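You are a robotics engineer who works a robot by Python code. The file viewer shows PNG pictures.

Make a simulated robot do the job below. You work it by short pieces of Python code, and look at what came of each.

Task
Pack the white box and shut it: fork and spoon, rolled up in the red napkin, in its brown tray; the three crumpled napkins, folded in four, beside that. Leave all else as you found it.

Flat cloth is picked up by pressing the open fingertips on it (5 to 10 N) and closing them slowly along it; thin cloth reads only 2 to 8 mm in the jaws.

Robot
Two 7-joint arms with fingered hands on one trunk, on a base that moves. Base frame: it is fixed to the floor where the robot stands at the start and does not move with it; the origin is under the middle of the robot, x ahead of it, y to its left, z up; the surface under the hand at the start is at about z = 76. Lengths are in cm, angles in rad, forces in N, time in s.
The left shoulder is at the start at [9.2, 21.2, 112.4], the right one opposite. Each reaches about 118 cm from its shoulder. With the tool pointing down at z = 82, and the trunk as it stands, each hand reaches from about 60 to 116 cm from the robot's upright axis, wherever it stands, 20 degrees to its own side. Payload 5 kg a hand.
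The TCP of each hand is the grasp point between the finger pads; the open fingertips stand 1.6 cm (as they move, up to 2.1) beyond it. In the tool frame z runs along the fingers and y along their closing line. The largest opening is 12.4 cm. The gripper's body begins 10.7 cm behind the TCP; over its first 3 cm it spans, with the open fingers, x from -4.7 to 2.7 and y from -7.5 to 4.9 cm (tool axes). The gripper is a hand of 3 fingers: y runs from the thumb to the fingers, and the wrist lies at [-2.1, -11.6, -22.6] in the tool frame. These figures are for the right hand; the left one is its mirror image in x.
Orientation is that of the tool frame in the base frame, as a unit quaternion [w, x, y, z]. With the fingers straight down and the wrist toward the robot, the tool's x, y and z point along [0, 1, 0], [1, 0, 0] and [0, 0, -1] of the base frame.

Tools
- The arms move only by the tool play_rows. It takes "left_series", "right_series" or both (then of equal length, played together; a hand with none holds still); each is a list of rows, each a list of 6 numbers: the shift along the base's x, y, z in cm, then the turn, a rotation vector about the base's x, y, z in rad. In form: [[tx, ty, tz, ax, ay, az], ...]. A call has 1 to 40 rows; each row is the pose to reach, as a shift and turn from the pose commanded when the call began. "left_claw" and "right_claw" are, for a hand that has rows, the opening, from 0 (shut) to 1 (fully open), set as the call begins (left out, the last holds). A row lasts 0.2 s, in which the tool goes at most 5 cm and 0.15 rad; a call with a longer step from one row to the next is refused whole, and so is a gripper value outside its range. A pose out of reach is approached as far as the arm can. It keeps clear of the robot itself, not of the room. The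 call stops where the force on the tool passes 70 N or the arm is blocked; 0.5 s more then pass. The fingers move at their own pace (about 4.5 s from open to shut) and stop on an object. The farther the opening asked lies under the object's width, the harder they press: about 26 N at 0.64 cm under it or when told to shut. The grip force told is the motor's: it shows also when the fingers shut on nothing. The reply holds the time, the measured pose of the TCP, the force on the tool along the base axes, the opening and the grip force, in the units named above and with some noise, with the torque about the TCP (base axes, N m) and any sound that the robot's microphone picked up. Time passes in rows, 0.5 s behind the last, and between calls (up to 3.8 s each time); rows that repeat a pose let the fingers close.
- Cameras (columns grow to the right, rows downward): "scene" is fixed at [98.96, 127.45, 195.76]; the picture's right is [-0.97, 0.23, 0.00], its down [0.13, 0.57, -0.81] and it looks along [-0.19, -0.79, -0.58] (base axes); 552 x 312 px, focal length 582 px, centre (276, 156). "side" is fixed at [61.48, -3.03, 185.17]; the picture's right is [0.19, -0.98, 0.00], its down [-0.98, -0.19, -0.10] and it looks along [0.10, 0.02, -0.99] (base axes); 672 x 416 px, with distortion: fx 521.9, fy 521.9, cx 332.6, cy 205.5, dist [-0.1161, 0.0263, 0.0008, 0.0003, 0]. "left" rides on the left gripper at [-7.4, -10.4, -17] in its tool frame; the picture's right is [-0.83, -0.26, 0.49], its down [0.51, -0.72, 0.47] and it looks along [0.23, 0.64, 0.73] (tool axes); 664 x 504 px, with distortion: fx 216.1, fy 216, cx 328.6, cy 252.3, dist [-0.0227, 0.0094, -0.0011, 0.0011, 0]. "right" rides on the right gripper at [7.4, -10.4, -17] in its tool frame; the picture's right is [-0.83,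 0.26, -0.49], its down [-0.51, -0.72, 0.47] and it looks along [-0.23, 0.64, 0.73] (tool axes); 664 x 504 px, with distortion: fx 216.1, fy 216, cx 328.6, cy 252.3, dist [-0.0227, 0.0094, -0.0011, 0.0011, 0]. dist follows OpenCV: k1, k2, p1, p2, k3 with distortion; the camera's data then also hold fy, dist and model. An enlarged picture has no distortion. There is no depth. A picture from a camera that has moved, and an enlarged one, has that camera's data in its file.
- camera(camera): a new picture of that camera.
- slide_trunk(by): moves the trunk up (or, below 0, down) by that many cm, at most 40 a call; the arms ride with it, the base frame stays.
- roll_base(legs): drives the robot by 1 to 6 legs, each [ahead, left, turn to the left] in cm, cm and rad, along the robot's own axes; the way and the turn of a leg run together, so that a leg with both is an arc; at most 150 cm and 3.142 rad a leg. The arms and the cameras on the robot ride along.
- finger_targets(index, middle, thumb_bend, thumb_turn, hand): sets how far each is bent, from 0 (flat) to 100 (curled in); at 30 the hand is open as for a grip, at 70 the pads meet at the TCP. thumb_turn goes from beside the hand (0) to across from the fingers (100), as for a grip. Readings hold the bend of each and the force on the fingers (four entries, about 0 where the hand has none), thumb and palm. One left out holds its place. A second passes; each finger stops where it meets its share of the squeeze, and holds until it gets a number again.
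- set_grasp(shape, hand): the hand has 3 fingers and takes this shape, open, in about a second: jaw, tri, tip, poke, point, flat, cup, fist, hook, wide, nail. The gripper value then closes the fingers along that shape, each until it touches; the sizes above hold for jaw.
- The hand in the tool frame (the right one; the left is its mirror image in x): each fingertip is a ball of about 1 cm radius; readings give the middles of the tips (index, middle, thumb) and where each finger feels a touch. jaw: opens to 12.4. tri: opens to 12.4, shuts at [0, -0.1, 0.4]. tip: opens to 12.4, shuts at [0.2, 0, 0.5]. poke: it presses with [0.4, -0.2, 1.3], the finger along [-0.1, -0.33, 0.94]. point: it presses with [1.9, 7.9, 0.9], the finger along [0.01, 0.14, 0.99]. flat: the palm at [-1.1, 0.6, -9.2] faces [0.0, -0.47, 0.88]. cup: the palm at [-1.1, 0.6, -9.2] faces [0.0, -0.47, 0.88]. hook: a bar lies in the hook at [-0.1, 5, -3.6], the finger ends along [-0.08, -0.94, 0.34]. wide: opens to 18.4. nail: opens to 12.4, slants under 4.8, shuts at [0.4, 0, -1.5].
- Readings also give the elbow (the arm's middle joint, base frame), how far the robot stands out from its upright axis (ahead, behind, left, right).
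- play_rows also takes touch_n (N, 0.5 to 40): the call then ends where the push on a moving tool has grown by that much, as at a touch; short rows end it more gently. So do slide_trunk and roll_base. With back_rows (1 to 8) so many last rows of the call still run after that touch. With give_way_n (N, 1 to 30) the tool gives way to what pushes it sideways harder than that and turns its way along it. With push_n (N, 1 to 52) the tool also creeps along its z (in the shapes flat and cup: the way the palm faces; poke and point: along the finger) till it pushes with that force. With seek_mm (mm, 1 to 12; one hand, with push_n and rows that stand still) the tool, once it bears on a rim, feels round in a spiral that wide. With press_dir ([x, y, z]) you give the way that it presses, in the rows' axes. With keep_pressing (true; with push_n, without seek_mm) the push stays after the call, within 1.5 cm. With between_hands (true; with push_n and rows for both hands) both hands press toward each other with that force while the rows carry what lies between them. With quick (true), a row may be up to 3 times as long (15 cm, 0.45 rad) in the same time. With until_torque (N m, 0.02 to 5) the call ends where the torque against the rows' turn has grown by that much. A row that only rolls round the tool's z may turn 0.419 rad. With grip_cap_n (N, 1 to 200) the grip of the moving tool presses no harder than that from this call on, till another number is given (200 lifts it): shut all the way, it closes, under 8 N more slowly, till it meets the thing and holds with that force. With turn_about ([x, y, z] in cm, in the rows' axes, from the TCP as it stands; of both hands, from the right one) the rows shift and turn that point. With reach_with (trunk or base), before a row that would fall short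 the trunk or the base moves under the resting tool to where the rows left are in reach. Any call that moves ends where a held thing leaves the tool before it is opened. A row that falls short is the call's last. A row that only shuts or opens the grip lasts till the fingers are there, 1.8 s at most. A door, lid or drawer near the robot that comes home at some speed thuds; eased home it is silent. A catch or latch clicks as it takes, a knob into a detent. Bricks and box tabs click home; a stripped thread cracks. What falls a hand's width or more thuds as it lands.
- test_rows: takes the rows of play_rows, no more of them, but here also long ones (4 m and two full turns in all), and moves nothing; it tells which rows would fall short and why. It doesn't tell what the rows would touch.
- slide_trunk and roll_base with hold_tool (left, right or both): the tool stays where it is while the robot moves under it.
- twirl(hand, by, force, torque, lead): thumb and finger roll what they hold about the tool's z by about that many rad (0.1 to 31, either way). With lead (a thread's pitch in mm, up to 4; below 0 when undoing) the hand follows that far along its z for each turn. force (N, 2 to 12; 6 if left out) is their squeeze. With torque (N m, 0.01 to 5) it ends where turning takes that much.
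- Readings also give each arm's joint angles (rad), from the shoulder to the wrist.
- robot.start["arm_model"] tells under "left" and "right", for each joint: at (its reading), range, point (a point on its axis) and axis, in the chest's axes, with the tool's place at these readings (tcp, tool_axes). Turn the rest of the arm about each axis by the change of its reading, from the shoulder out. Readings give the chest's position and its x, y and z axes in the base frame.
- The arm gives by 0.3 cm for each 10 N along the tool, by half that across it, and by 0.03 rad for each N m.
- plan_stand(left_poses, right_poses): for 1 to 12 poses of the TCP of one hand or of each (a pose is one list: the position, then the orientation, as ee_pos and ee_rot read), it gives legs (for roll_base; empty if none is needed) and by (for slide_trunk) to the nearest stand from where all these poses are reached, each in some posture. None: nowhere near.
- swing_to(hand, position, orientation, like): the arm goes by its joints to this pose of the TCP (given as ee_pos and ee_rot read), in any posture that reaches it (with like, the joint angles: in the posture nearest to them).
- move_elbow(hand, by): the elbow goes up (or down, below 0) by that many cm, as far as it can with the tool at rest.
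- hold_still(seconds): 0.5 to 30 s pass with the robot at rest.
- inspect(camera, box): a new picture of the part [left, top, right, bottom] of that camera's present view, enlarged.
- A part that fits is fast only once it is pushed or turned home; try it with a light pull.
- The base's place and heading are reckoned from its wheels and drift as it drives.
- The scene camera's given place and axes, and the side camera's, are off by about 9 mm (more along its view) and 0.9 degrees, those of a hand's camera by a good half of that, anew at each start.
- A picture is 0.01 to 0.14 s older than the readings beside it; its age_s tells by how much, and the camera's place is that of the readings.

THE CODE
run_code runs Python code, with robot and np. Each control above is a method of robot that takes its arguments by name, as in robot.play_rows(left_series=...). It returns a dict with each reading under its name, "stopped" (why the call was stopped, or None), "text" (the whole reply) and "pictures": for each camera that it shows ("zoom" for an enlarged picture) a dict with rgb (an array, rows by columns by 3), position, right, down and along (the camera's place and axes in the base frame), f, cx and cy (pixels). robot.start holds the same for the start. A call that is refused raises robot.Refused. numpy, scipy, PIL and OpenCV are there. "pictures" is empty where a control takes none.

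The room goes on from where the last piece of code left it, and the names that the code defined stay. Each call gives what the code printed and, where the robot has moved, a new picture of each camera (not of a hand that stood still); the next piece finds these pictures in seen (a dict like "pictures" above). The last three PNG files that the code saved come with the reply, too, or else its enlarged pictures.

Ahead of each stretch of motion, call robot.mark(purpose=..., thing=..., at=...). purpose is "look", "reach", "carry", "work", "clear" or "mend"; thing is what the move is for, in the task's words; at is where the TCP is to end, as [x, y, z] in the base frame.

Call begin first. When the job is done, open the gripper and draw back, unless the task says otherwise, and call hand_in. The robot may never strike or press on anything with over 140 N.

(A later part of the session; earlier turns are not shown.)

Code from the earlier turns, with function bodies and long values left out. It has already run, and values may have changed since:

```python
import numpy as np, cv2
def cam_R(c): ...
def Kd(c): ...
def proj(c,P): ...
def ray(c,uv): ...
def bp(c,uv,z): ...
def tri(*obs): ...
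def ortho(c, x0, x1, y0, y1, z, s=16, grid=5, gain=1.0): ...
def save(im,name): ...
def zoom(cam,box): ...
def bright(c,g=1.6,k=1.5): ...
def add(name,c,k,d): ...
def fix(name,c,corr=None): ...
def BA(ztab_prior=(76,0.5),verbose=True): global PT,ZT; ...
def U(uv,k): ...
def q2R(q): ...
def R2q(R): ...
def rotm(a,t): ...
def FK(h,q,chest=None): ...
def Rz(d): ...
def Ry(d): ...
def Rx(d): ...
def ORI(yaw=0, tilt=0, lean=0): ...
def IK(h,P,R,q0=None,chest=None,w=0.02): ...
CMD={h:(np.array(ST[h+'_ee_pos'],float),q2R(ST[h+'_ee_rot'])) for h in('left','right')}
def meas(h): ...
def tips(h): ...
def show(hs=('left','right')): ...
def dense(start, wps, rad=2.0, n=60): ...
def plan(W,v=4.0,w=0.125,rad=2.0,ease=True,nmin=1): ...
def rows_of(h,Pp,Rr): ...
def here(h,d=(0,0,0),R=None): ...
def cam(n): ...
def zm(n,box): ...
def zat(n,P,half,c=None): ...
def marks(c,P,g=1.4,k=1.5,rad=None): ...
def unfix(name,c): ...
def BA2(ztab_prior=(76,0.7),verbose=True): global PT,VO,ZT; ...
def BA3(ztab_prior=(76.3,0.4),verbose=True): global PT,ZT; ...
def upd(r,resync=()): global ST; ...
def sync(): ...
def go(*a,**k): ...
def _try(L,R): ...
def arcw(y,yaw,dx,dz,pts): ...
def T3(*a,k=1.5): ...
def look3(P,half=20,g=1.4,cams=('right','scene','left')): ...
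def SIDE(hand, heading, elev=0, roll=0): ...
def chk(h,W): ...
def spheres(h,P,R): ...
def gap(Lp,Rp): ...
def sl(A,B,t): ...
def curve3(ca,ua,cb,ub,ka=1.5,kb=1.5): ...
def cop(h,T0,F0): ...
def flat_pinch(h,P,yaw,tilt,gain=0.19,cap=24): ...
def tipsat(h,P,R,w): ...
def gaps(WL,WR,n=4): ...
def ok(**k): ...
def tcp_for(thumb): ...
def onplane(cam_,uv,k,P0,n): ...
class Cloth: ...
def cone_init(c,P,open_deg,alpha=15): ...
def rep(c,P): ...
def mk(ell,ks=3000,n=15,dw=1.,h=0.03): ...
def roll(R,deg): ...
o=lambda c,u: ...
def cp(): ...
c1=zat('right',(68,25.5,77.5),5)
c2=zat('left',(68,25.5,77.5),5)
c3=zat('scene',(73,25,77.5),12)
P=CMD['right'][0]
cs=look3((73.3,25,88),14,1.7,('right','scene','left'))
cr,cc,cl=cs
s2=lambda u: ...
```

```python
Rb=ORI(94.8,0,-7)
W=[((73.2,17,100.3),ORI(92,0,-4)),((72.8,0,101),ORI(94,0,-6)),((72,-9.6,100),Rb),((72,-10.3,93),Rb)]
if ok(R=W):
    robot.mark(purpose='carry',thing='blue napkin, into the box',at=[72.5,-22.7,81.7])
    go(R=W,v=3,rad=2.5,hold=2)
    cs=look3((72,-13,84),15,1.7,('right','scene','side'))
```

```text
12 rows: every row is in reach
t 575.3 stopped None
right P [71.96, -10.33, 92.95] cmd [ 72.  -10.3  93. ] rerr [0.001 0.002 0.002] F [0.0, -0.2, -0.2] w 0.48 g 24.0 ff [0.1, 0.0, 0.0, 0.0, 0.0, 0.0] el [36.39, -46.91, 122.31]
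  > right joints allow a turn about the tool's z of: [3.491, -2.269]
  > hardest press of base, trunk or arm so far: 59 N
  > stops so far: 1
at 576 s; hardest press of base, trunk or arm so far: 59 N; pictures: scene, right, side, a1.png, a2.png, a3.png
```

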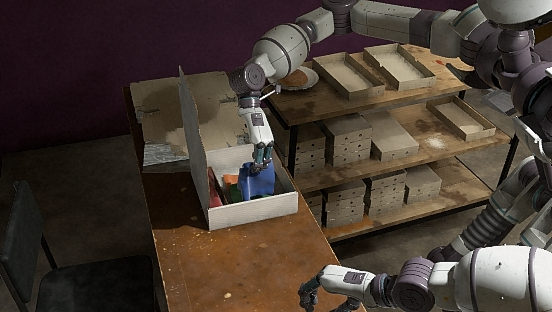

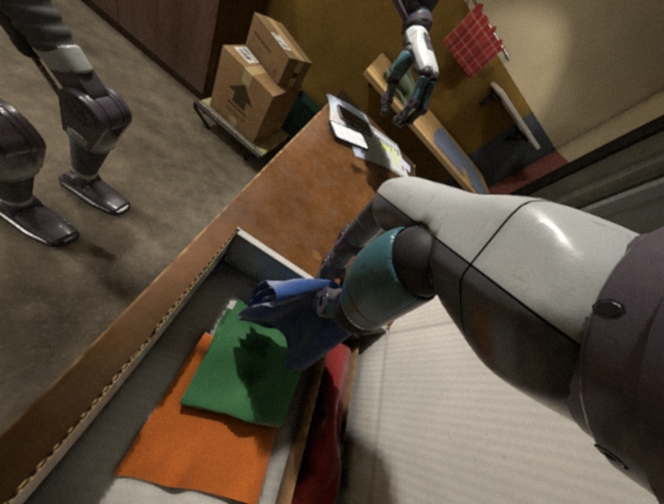

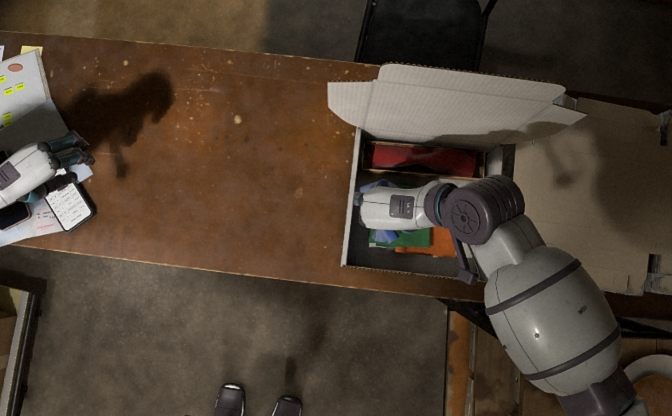

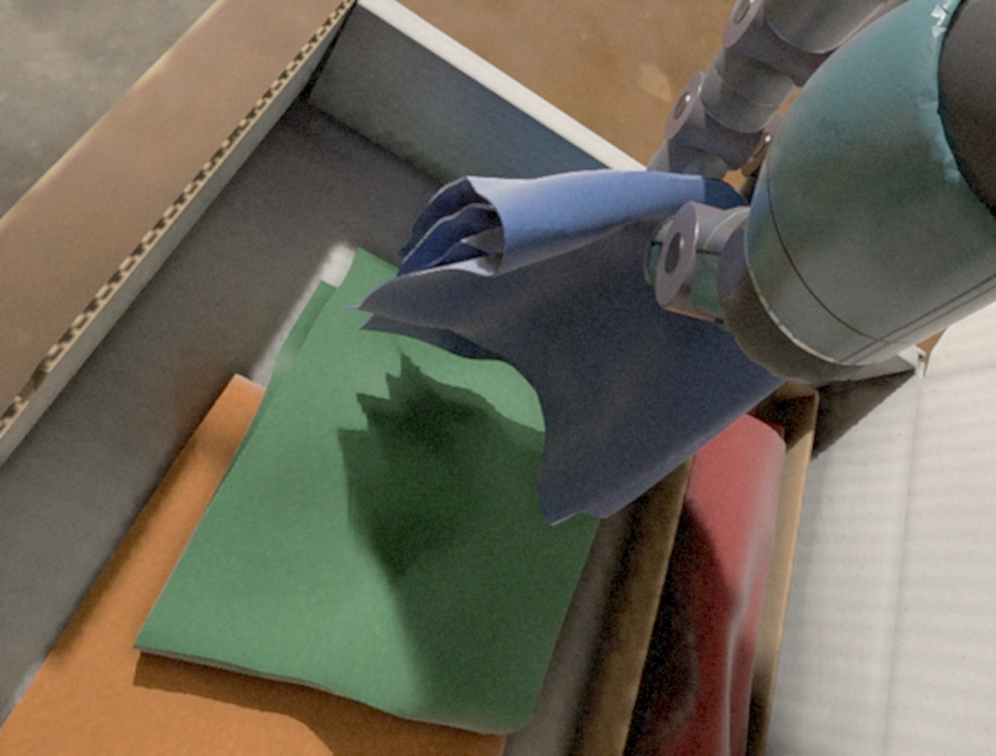

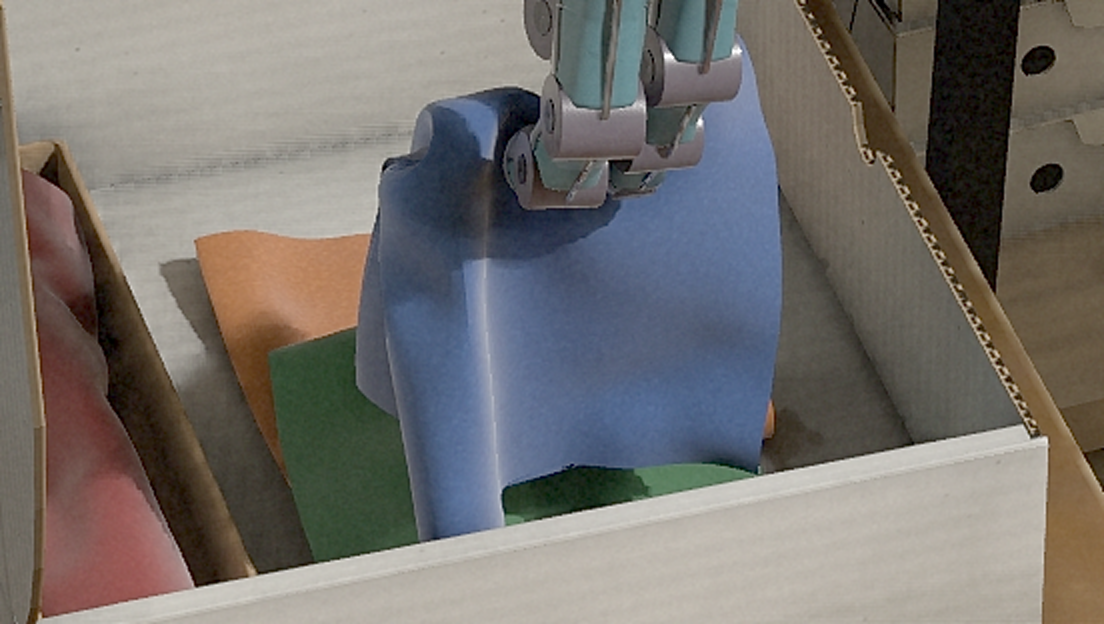

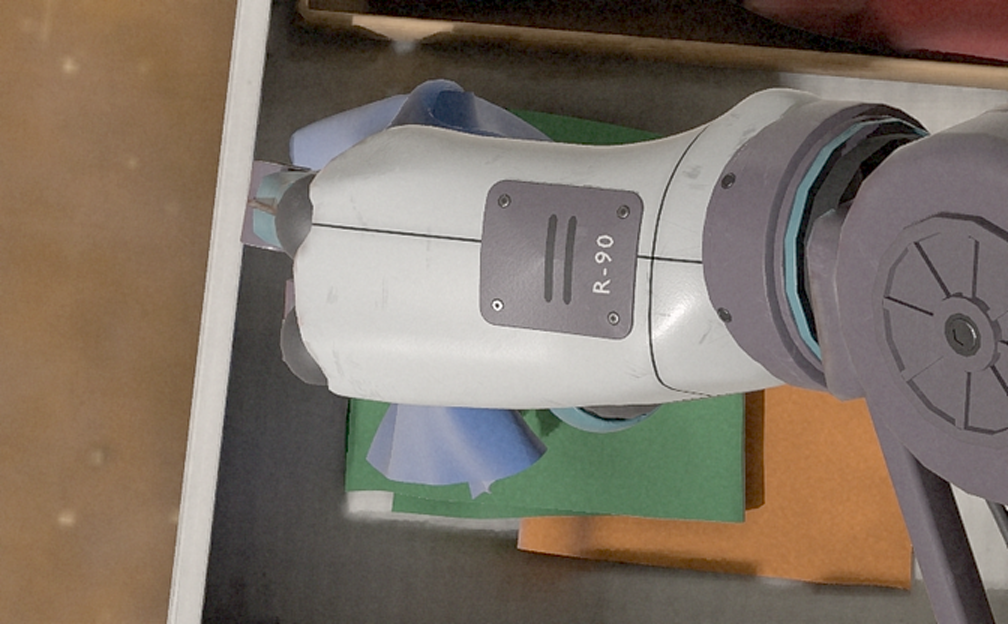

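```python
W=[((71.9,-11.8,90.3),ORI(94.8,2,-7)),((71.9,-15.6,87.9),ORI(94.8,6,-6))]
go(R=W,v=1.3,rad=1.0)
cs=look3((72,-15,81),14,1.7,('right','scene','side'))
```

```text
t 577.4 stopped None
right P [71.99, -15.62, 87.91] cmd [ 71.9 -15.6  87.9] rerr [-0.001 -0.006  0.002] F [0.0, 0.0, 0.5] w 0.48 g 24.1 ff [0.0, 0.0, 0.0, 0.0, 0.1, 0.1] el [34.01, -48.31, 119.21]
  > right joints allow a turn about the tool's z of: [0.873, -2.094]
  > hardest press of base, trunk or arm so far: 59 N
  > stops so far: 1
at 578 s; hardest press of base, trunk or arm so far: 59 N; pictures: scene, right, side, a1.png, a2.png, a3.png
```

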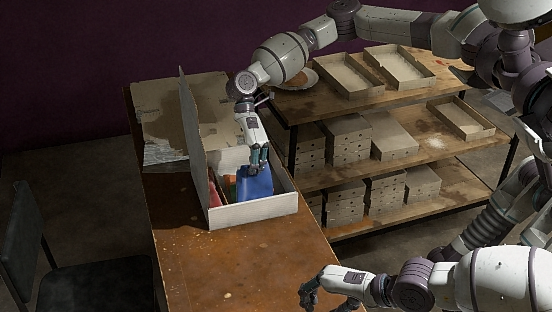

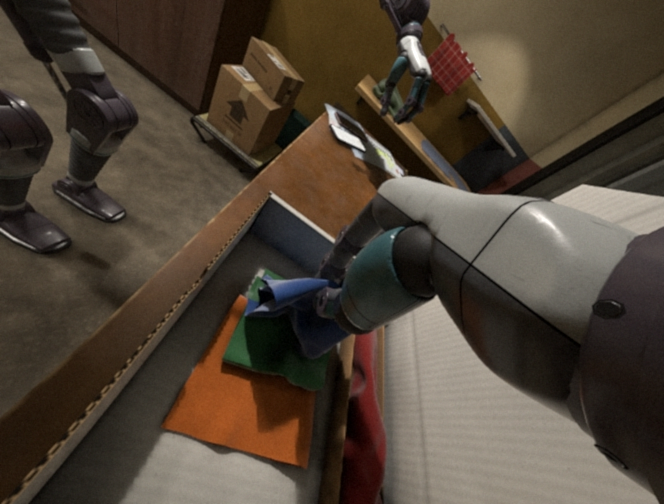

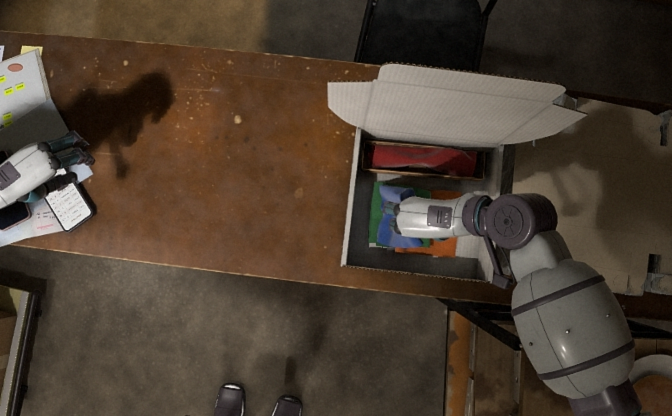

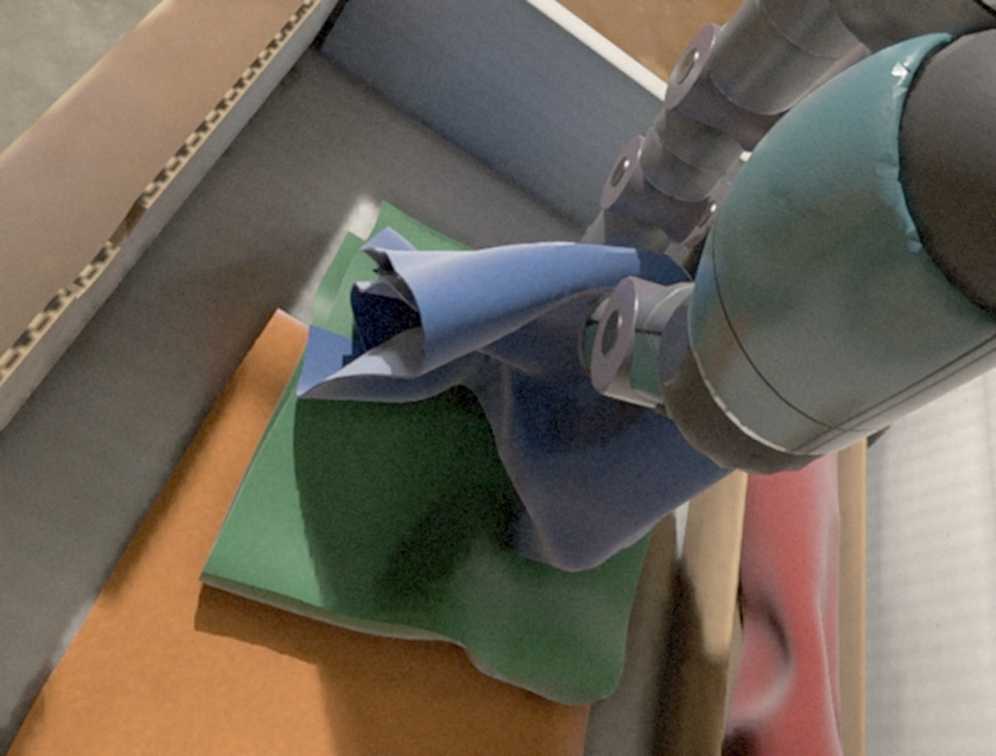

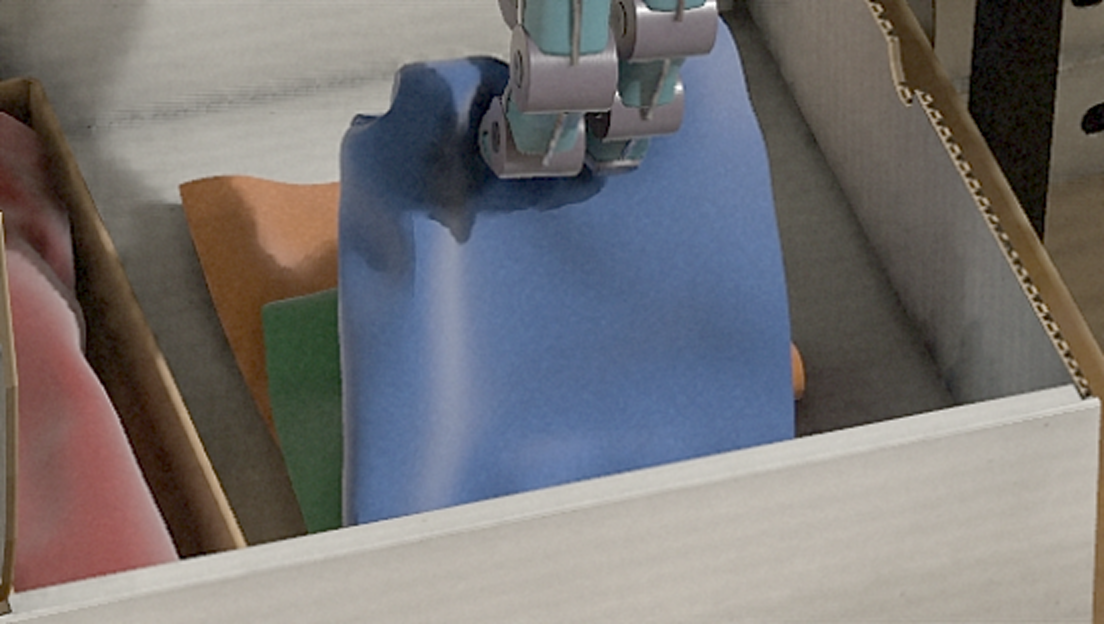

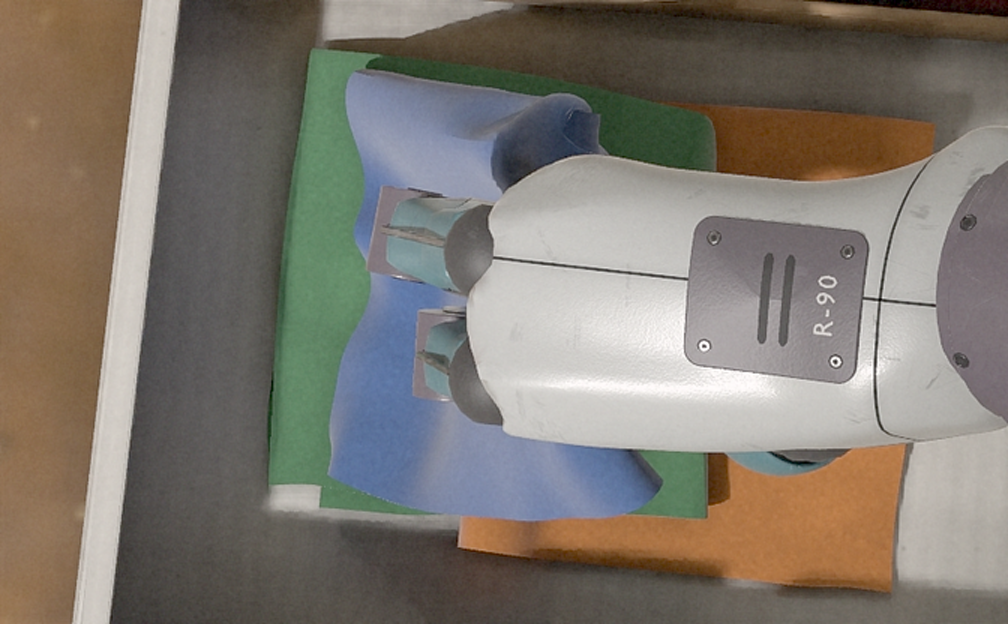

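```python
c1=zat('right',(74.5,-17,79),6.5);save(bright(c1,2.6,1.5),'a1.png')
c2=zat('left',(72,-15,82),12);save(bright(c2,2.0,1.5),'a2.png')
for z in (77.5,78.5): print(bp(cs[0],U([(300,398),(308,325),(388,228),(362,247),(352,287),(580,570),(510,545),(470,385)],1.5),z).round(1))
```

```text
[[ 68.  -17.1  77.5]
 [ 67.  -15.2  77.5]
 [ 67.3 -10.8  77.5]
 [ 67.  -11.9  77.5]
 [ 67.4 -13.3  77.5]
 [ 78.2 -16.9  77.5]
 [ 75.7 -17.4  77.5]
 [ 72.3 -13.8  77.5]]
[[ 67.8 -17.5  78.5]
 [ 66.9 -15.7  78.5]
 [ 67.2 -11.5  78.5]
 [ 66.9 -12.6  78.5]
 [ 67.3 -13.9  78.5]
 [ 77.7 -17.3  78.5]
 [ 75.2 -17.8  78.5]
 [ 72.  -14.4  78.5]]
at 578 s; hardest press of base, trunk or arm so far: 59 N; pictures: a1.png, a2.png
```

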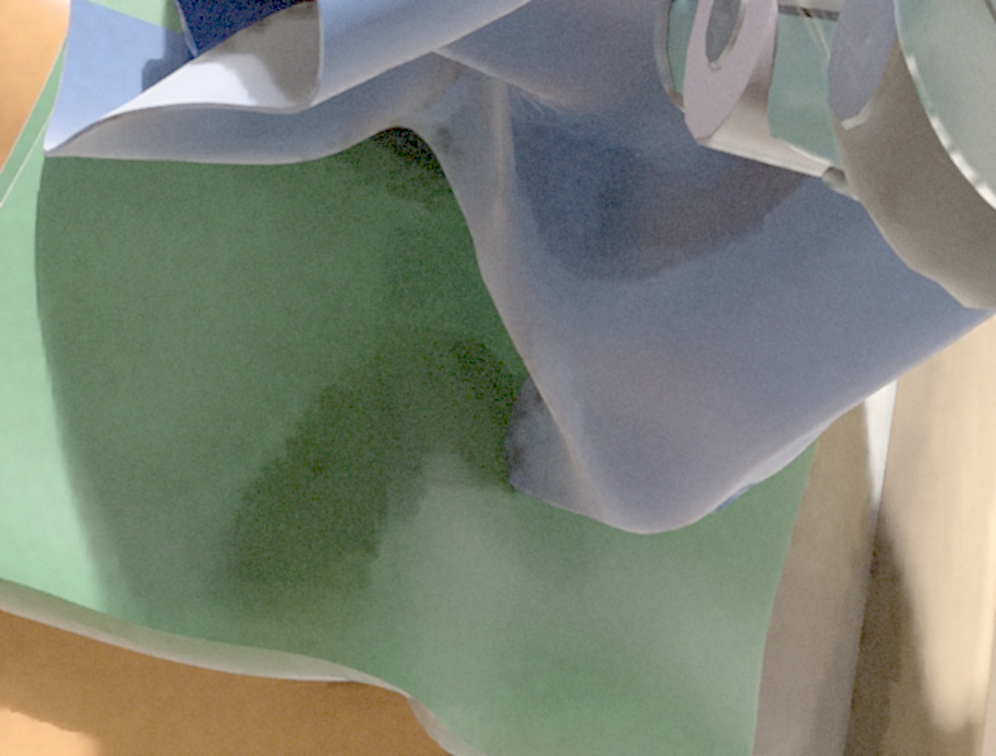

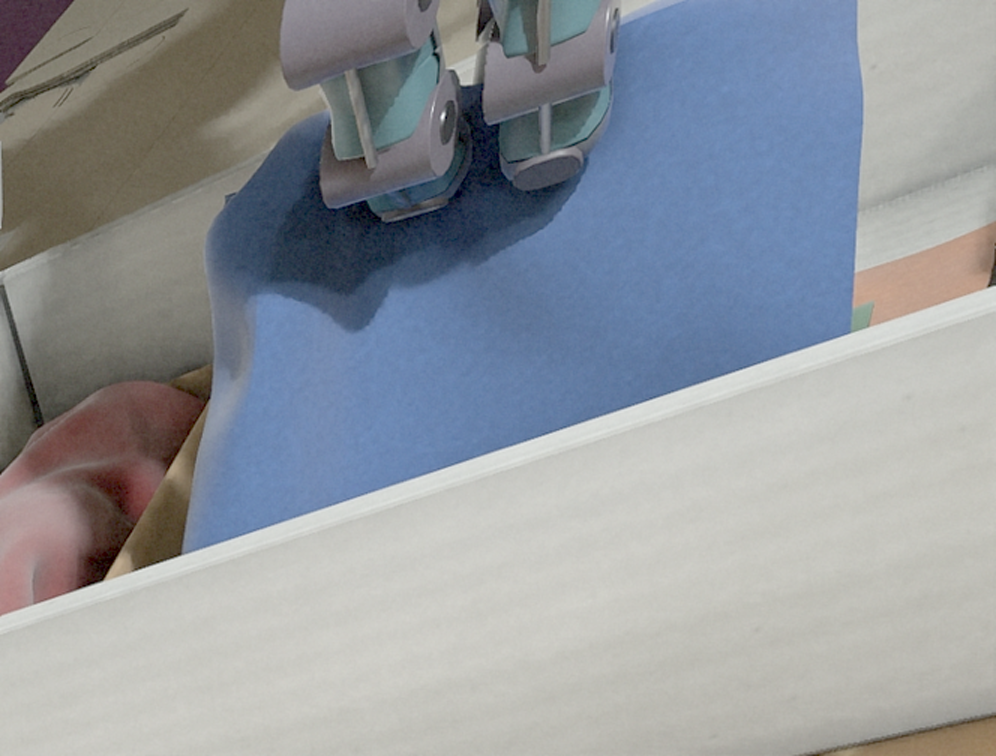

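```python
Rw=lambda t:ORI(94.8,t,-5)
W1=[((72,-13.8,92.5),Rw(3)),((71.9,-11,99),Rw(0)),((71.5,-2,99.8),Rw(0)),((71.3,3,97.5),Rw(0)),((71.3,3,92.8),Rw(0))]
W2=[((71.4,-3,89.9),Rw(4)),((71.7,-9,88.1),Rw(9)),((71.9,-12.5,87.2),Rw(11))]
if ok(R=W1+W2):
    robot.mark(purpose='mend',thing='blue napkin, stroked flat over the wall',at=[71.9,-12.5,87.2])
    go(R=W1,v=2.5,rad=2,quiet=True)
    go(R=W2,v=1.4,rad=2)
    cs=look3((72,-8,84),14,1.7,('right','left','side'))
```

```text
13 rows: every row is in reach
t 584.3 stopped None
right P [71.98, -12.53, 87.18] cmd [ 71.9 -12.5  87.2] rerr [-0.003  0.001 -0.001] F [0.0, -0.2, -0.3] w 0.48 g 24.4 ff [0.0, 0.0, 0.0, 0.0, 0.1, 0.1] el [34.9, -47.31, 117.3]
  > right joints allow a turn about the tool's z of: [0.698, -2.094]
  > hardest press of base, trunk or arm so far: 59 N
  > stops so far: 1
at 585 s; hardest press of base, trunk or arm so far: 59 N; pictures: scene, right, side, a1.png, a2.png, a3.png
```

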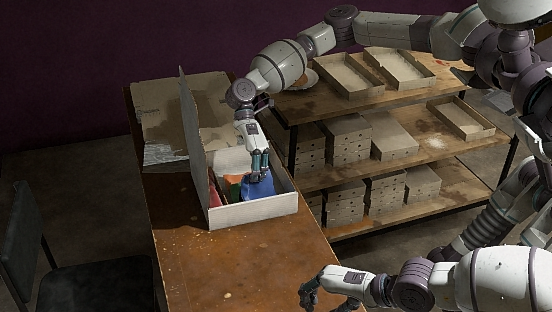

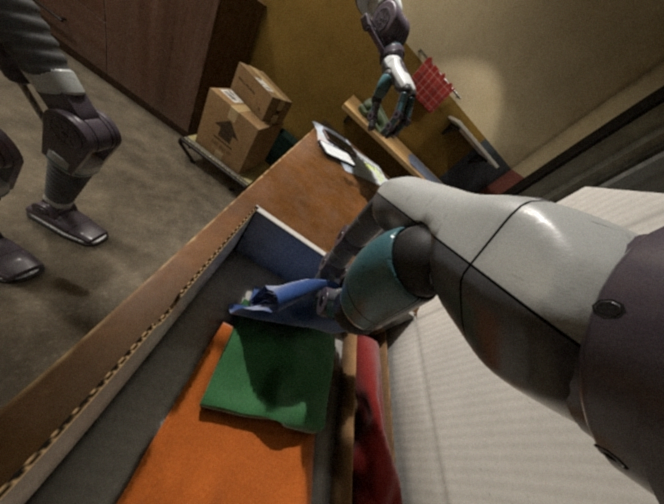

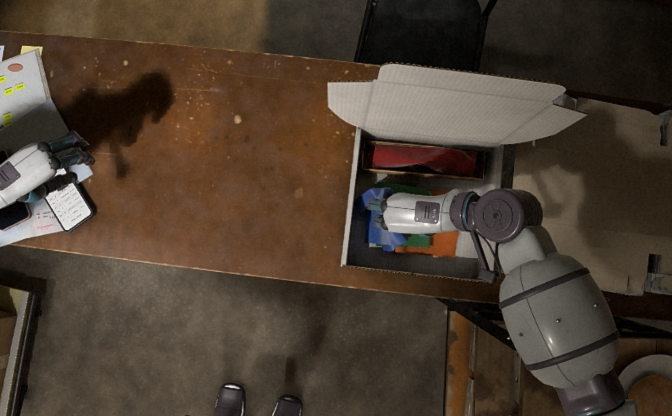

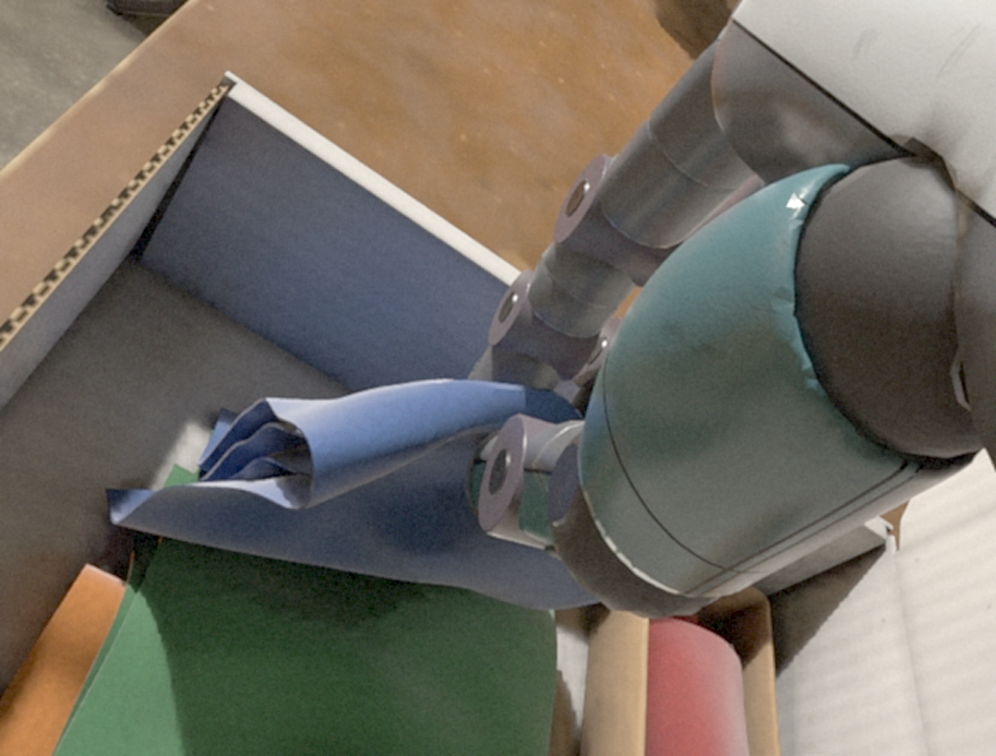

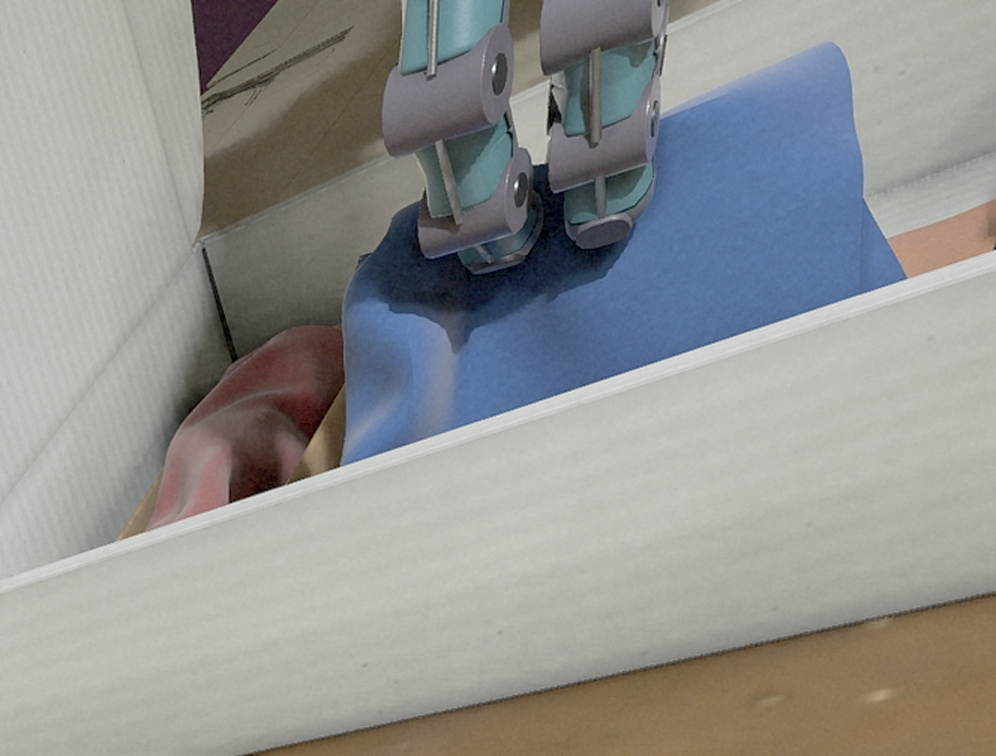

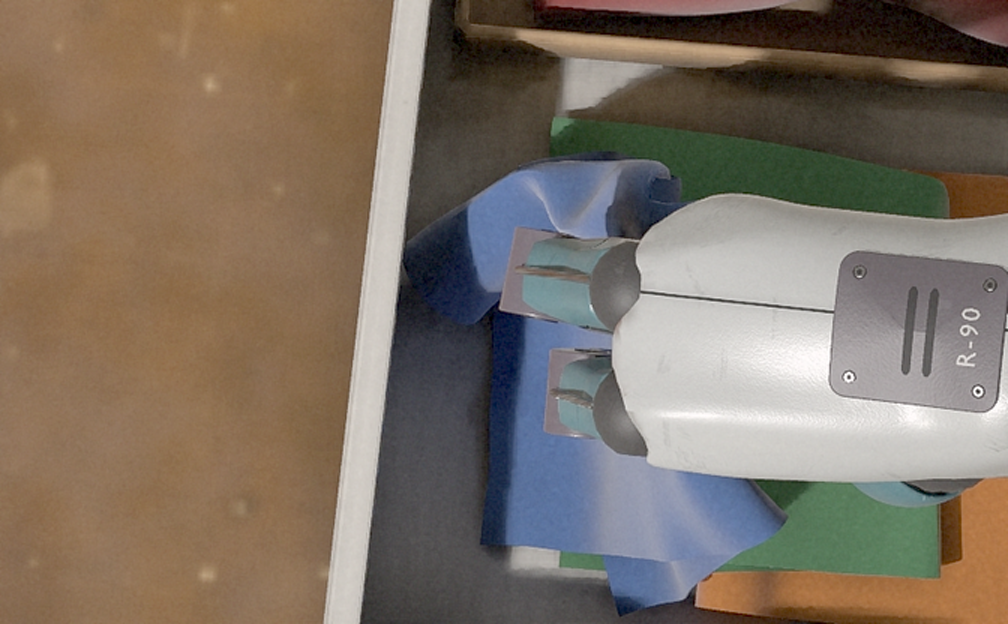

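```python
robot.mark(purpose='carry',thing='blue napkin, into the box',at=[72.5,-23.3,82.3])
W=[((72,-17.8,86.8),Rw(12)),((72.2,-21,84.8),Rw(13)),((72.4,-22.8,82.8),Rw(14))]
go(R=W,v=1.3,rad=1.5)
cs=look3((72,-17,80),14,1.7,('right','scene','side'))
```

```text
t 587.5 stopped None
right P [72.41, -22.71, 82.88] cmd [ 72.4 -22.8  82.8] rerr [-0.003 -0.006  0.001] F [0.0, 0.1, 0.0] w 0.48 g 24.2 ff [0.0, 0.1, 0.1, 0.0, 0.1, 0.1] el [32.58, -48.39, 115.48]
  > right joints allow a turn about the tool's z of: [1.047, -1.745]
  > hardest press of base, trunk or arm so far: 59 N
  > stops so far: 1
at 588 s; hardest press of base, trunk or arm so far: 59 N; pictures: scene, right, side, a1.png, a2.png, a3.png
```

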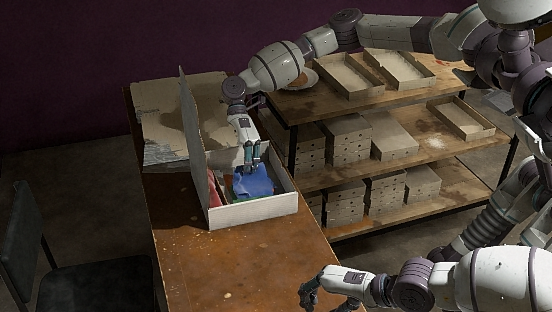

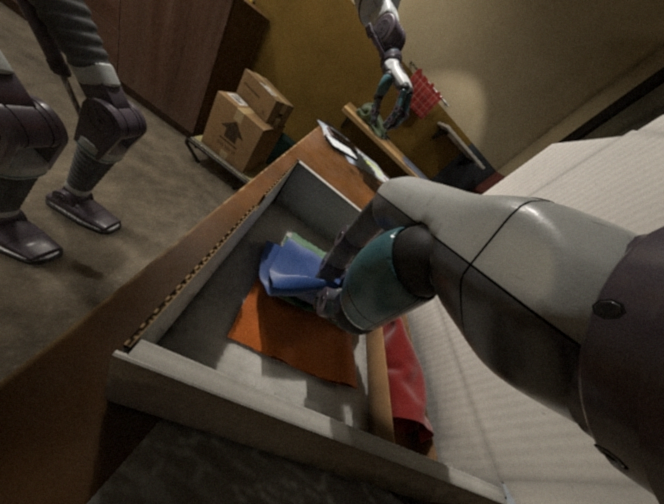

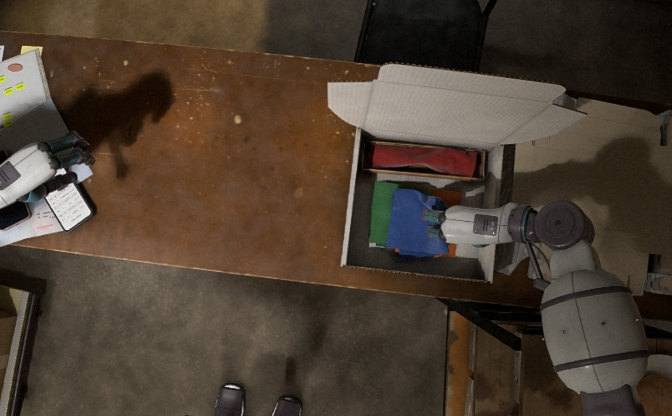

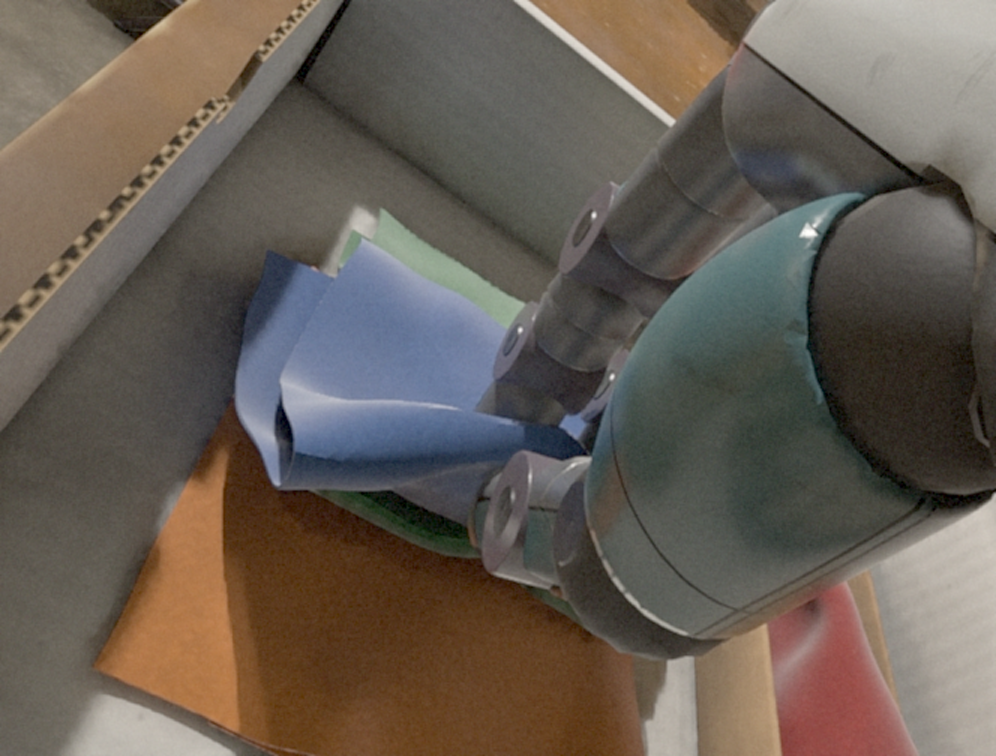

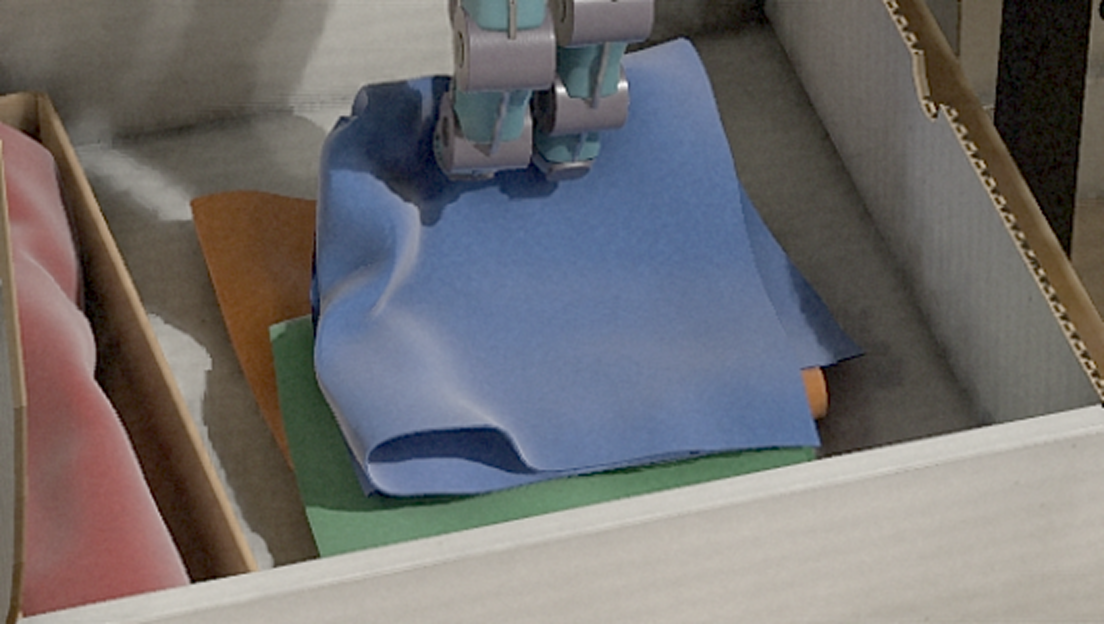

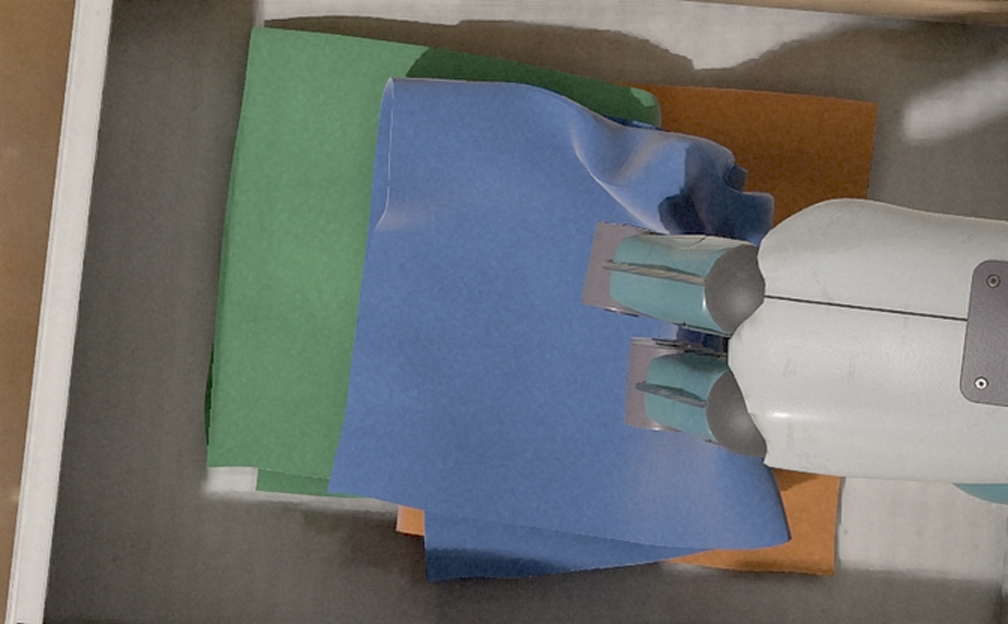

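```python
go(R=[((72.5,-23.7,81.6),Rw(15))],v=1.0,quiet=True)
robot.mark(purpose='clear',thing='blue napkin',at=[70,-15,92])
go(R=[here('right',(0,-.7,.5))],rc=3,nmin=4,quiet=True)
go(R=[((72.5,-24.2,86.3),Rw(14)),((71.5,-21,91),Rw(9))],v=2.5,rad=1.5)
cs=look3((72,-17,78),14,1.7,('right','scene','side'))
```

```text
t 591.2 stopped None
right P [71.51, -21.0, 90.97] cmd [ 71.5 -21.   91. ] rerr [ 0.    -0.005 -0.003] F [0.7, -0.5, 0.2] w 2.94 g 0.1 ff [0.0, 0.0, 0.0, 0.0, 0.0, 0.1] el [31.49, -49.98, 119.59]
  > right joints allow a turn about the tool's z of: [1.047, -1.92]
  > hardest press of base, trunk or arm so far: 59 N
  > stops so far: 1
at 591 s; hardest press of base, trunk or arm so far: 59 N; pictures: scene, right, side, a1.png, a2.png, a3.png
```

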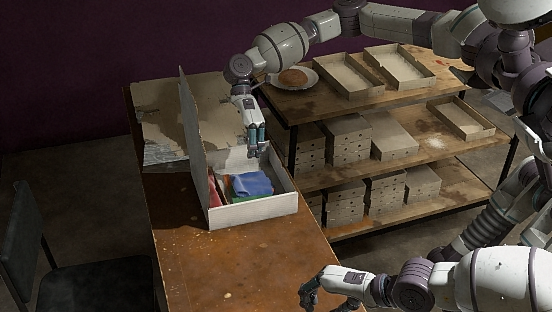

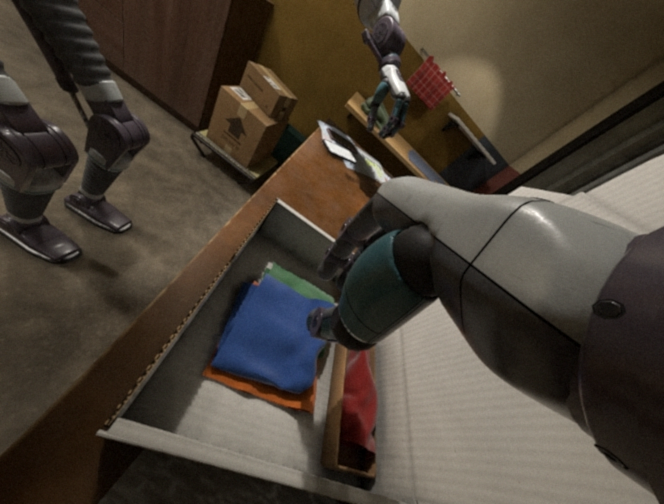

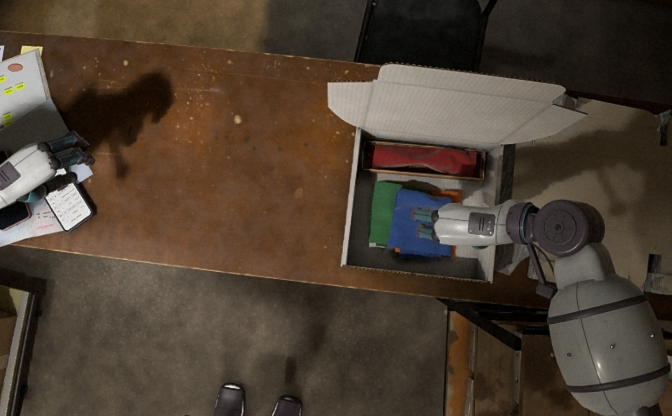

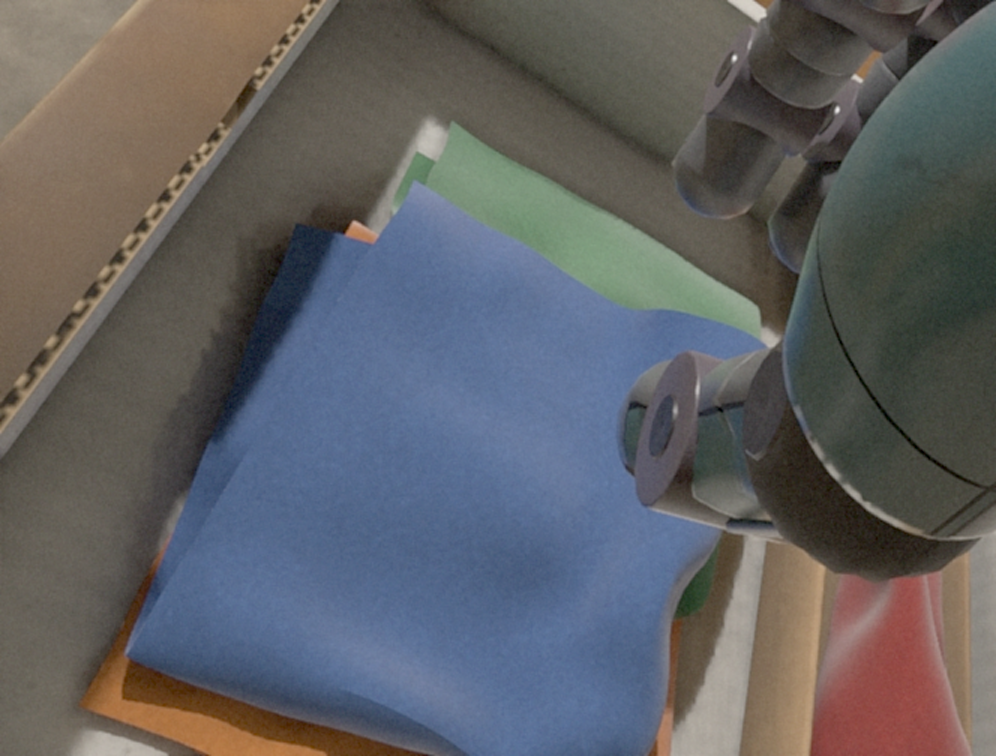

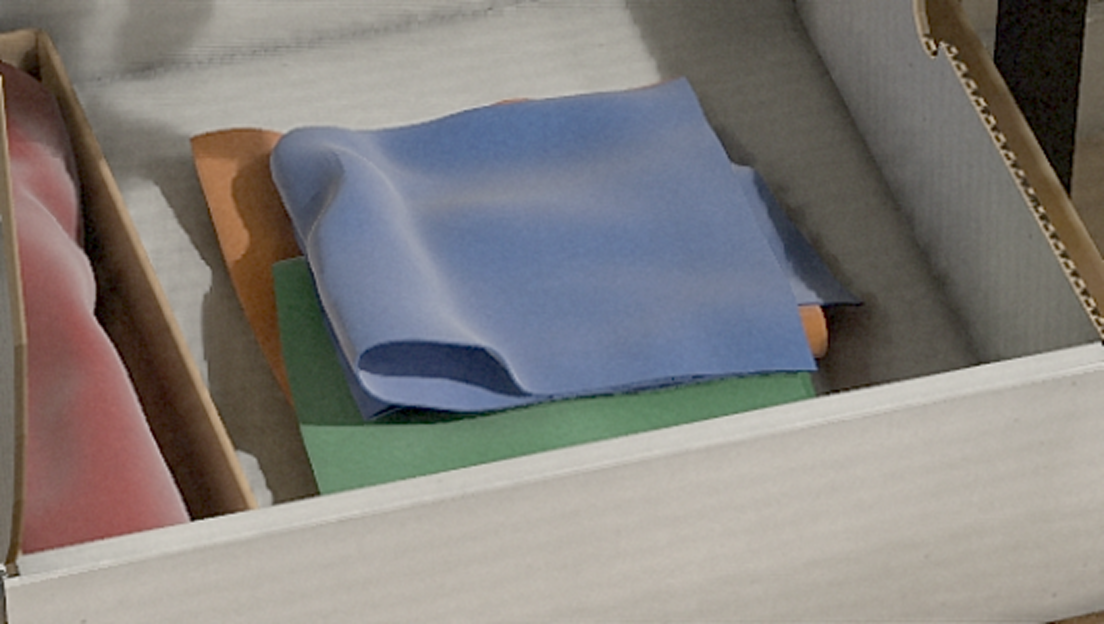

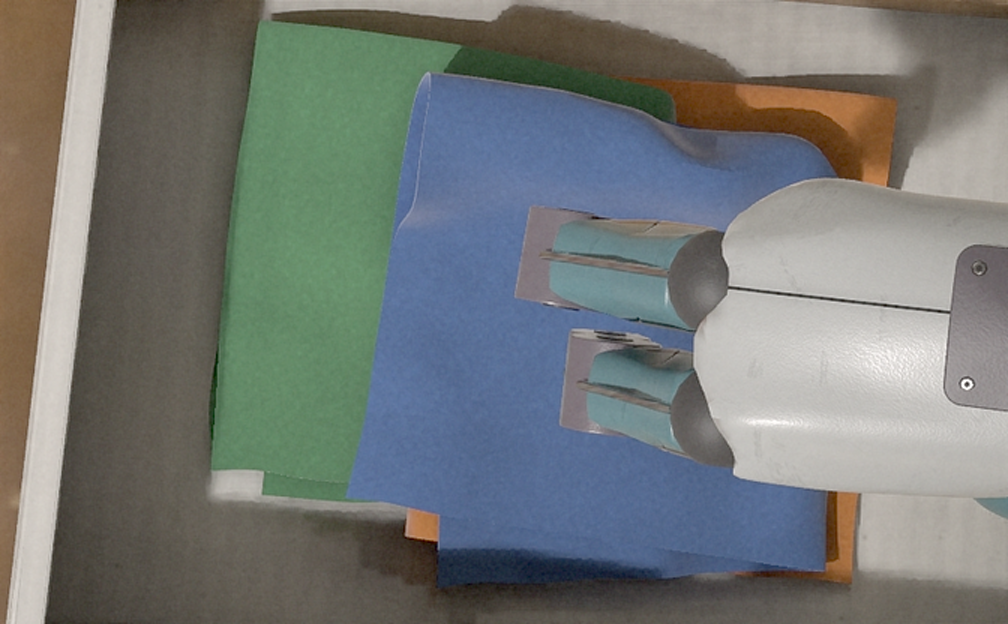

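```python
cr,cc,cd=cs
print('L1',tri(o(cr,(295,225)),(cc,U((863,303),2)),o(cd,(437,587))))
print('L4',tri(o(cr,(415,181)),(cc,U((816,371),2)),o(cd,(347,497))))
print('crest near',tri(o(cr,(126,654)),(cc,U((684,78),2)),o(cd,(825,571))))
print('far corner',tri((cc,U((358,362),2)),o(cd,(428,73))))
print('green near',tri(o(cr,(452,121)),o(cd,(211,470))),tri(o(cr,(416,153)),o(cd,(263,495))))
c1=zat('scene',(72,-14,78),8);save(bright(c1,2.2,2),'a1.png')
c2=zat('right',(66,-19,78),8);save(bright(c2,2.2,1.5),'a2.png')
```

```text
L1 (array([ 64.42, -16.51,  77.64]), [array([-8.7, -5.3]), array([-4.5, -0.6]), array([-1.1, -4.5])])
L4 (array([ 66.36, -13.47,  78.22]), [array([-8.6, -4.6]), array([-4.7, -1.6]), array([-2.1, -5.1])])
crest near (array([ 66.98, -27.03,  77.65]), [array([-11.9,  -5.8]), array([-5.5, -1.5]), array([-2.2, -3.2])])
far corner (array([ 77.91, -13.3 ,  80.57]), [array([-1. , -0.3]), array([-0.7,  1.2])])
green near (array([66.48, -9.81, 77.24]), [array([-5. , -3.6]), array([ 1.7, -6.9])]) (array([ 66.13, -11.41,  76.83]), [array([-5.6, -4. ]), array([ 1.8, -7.4])])
at 591 s; hardest press of base, trunk or arm so far: 59 N; pictures: a1.png, a2.png
```

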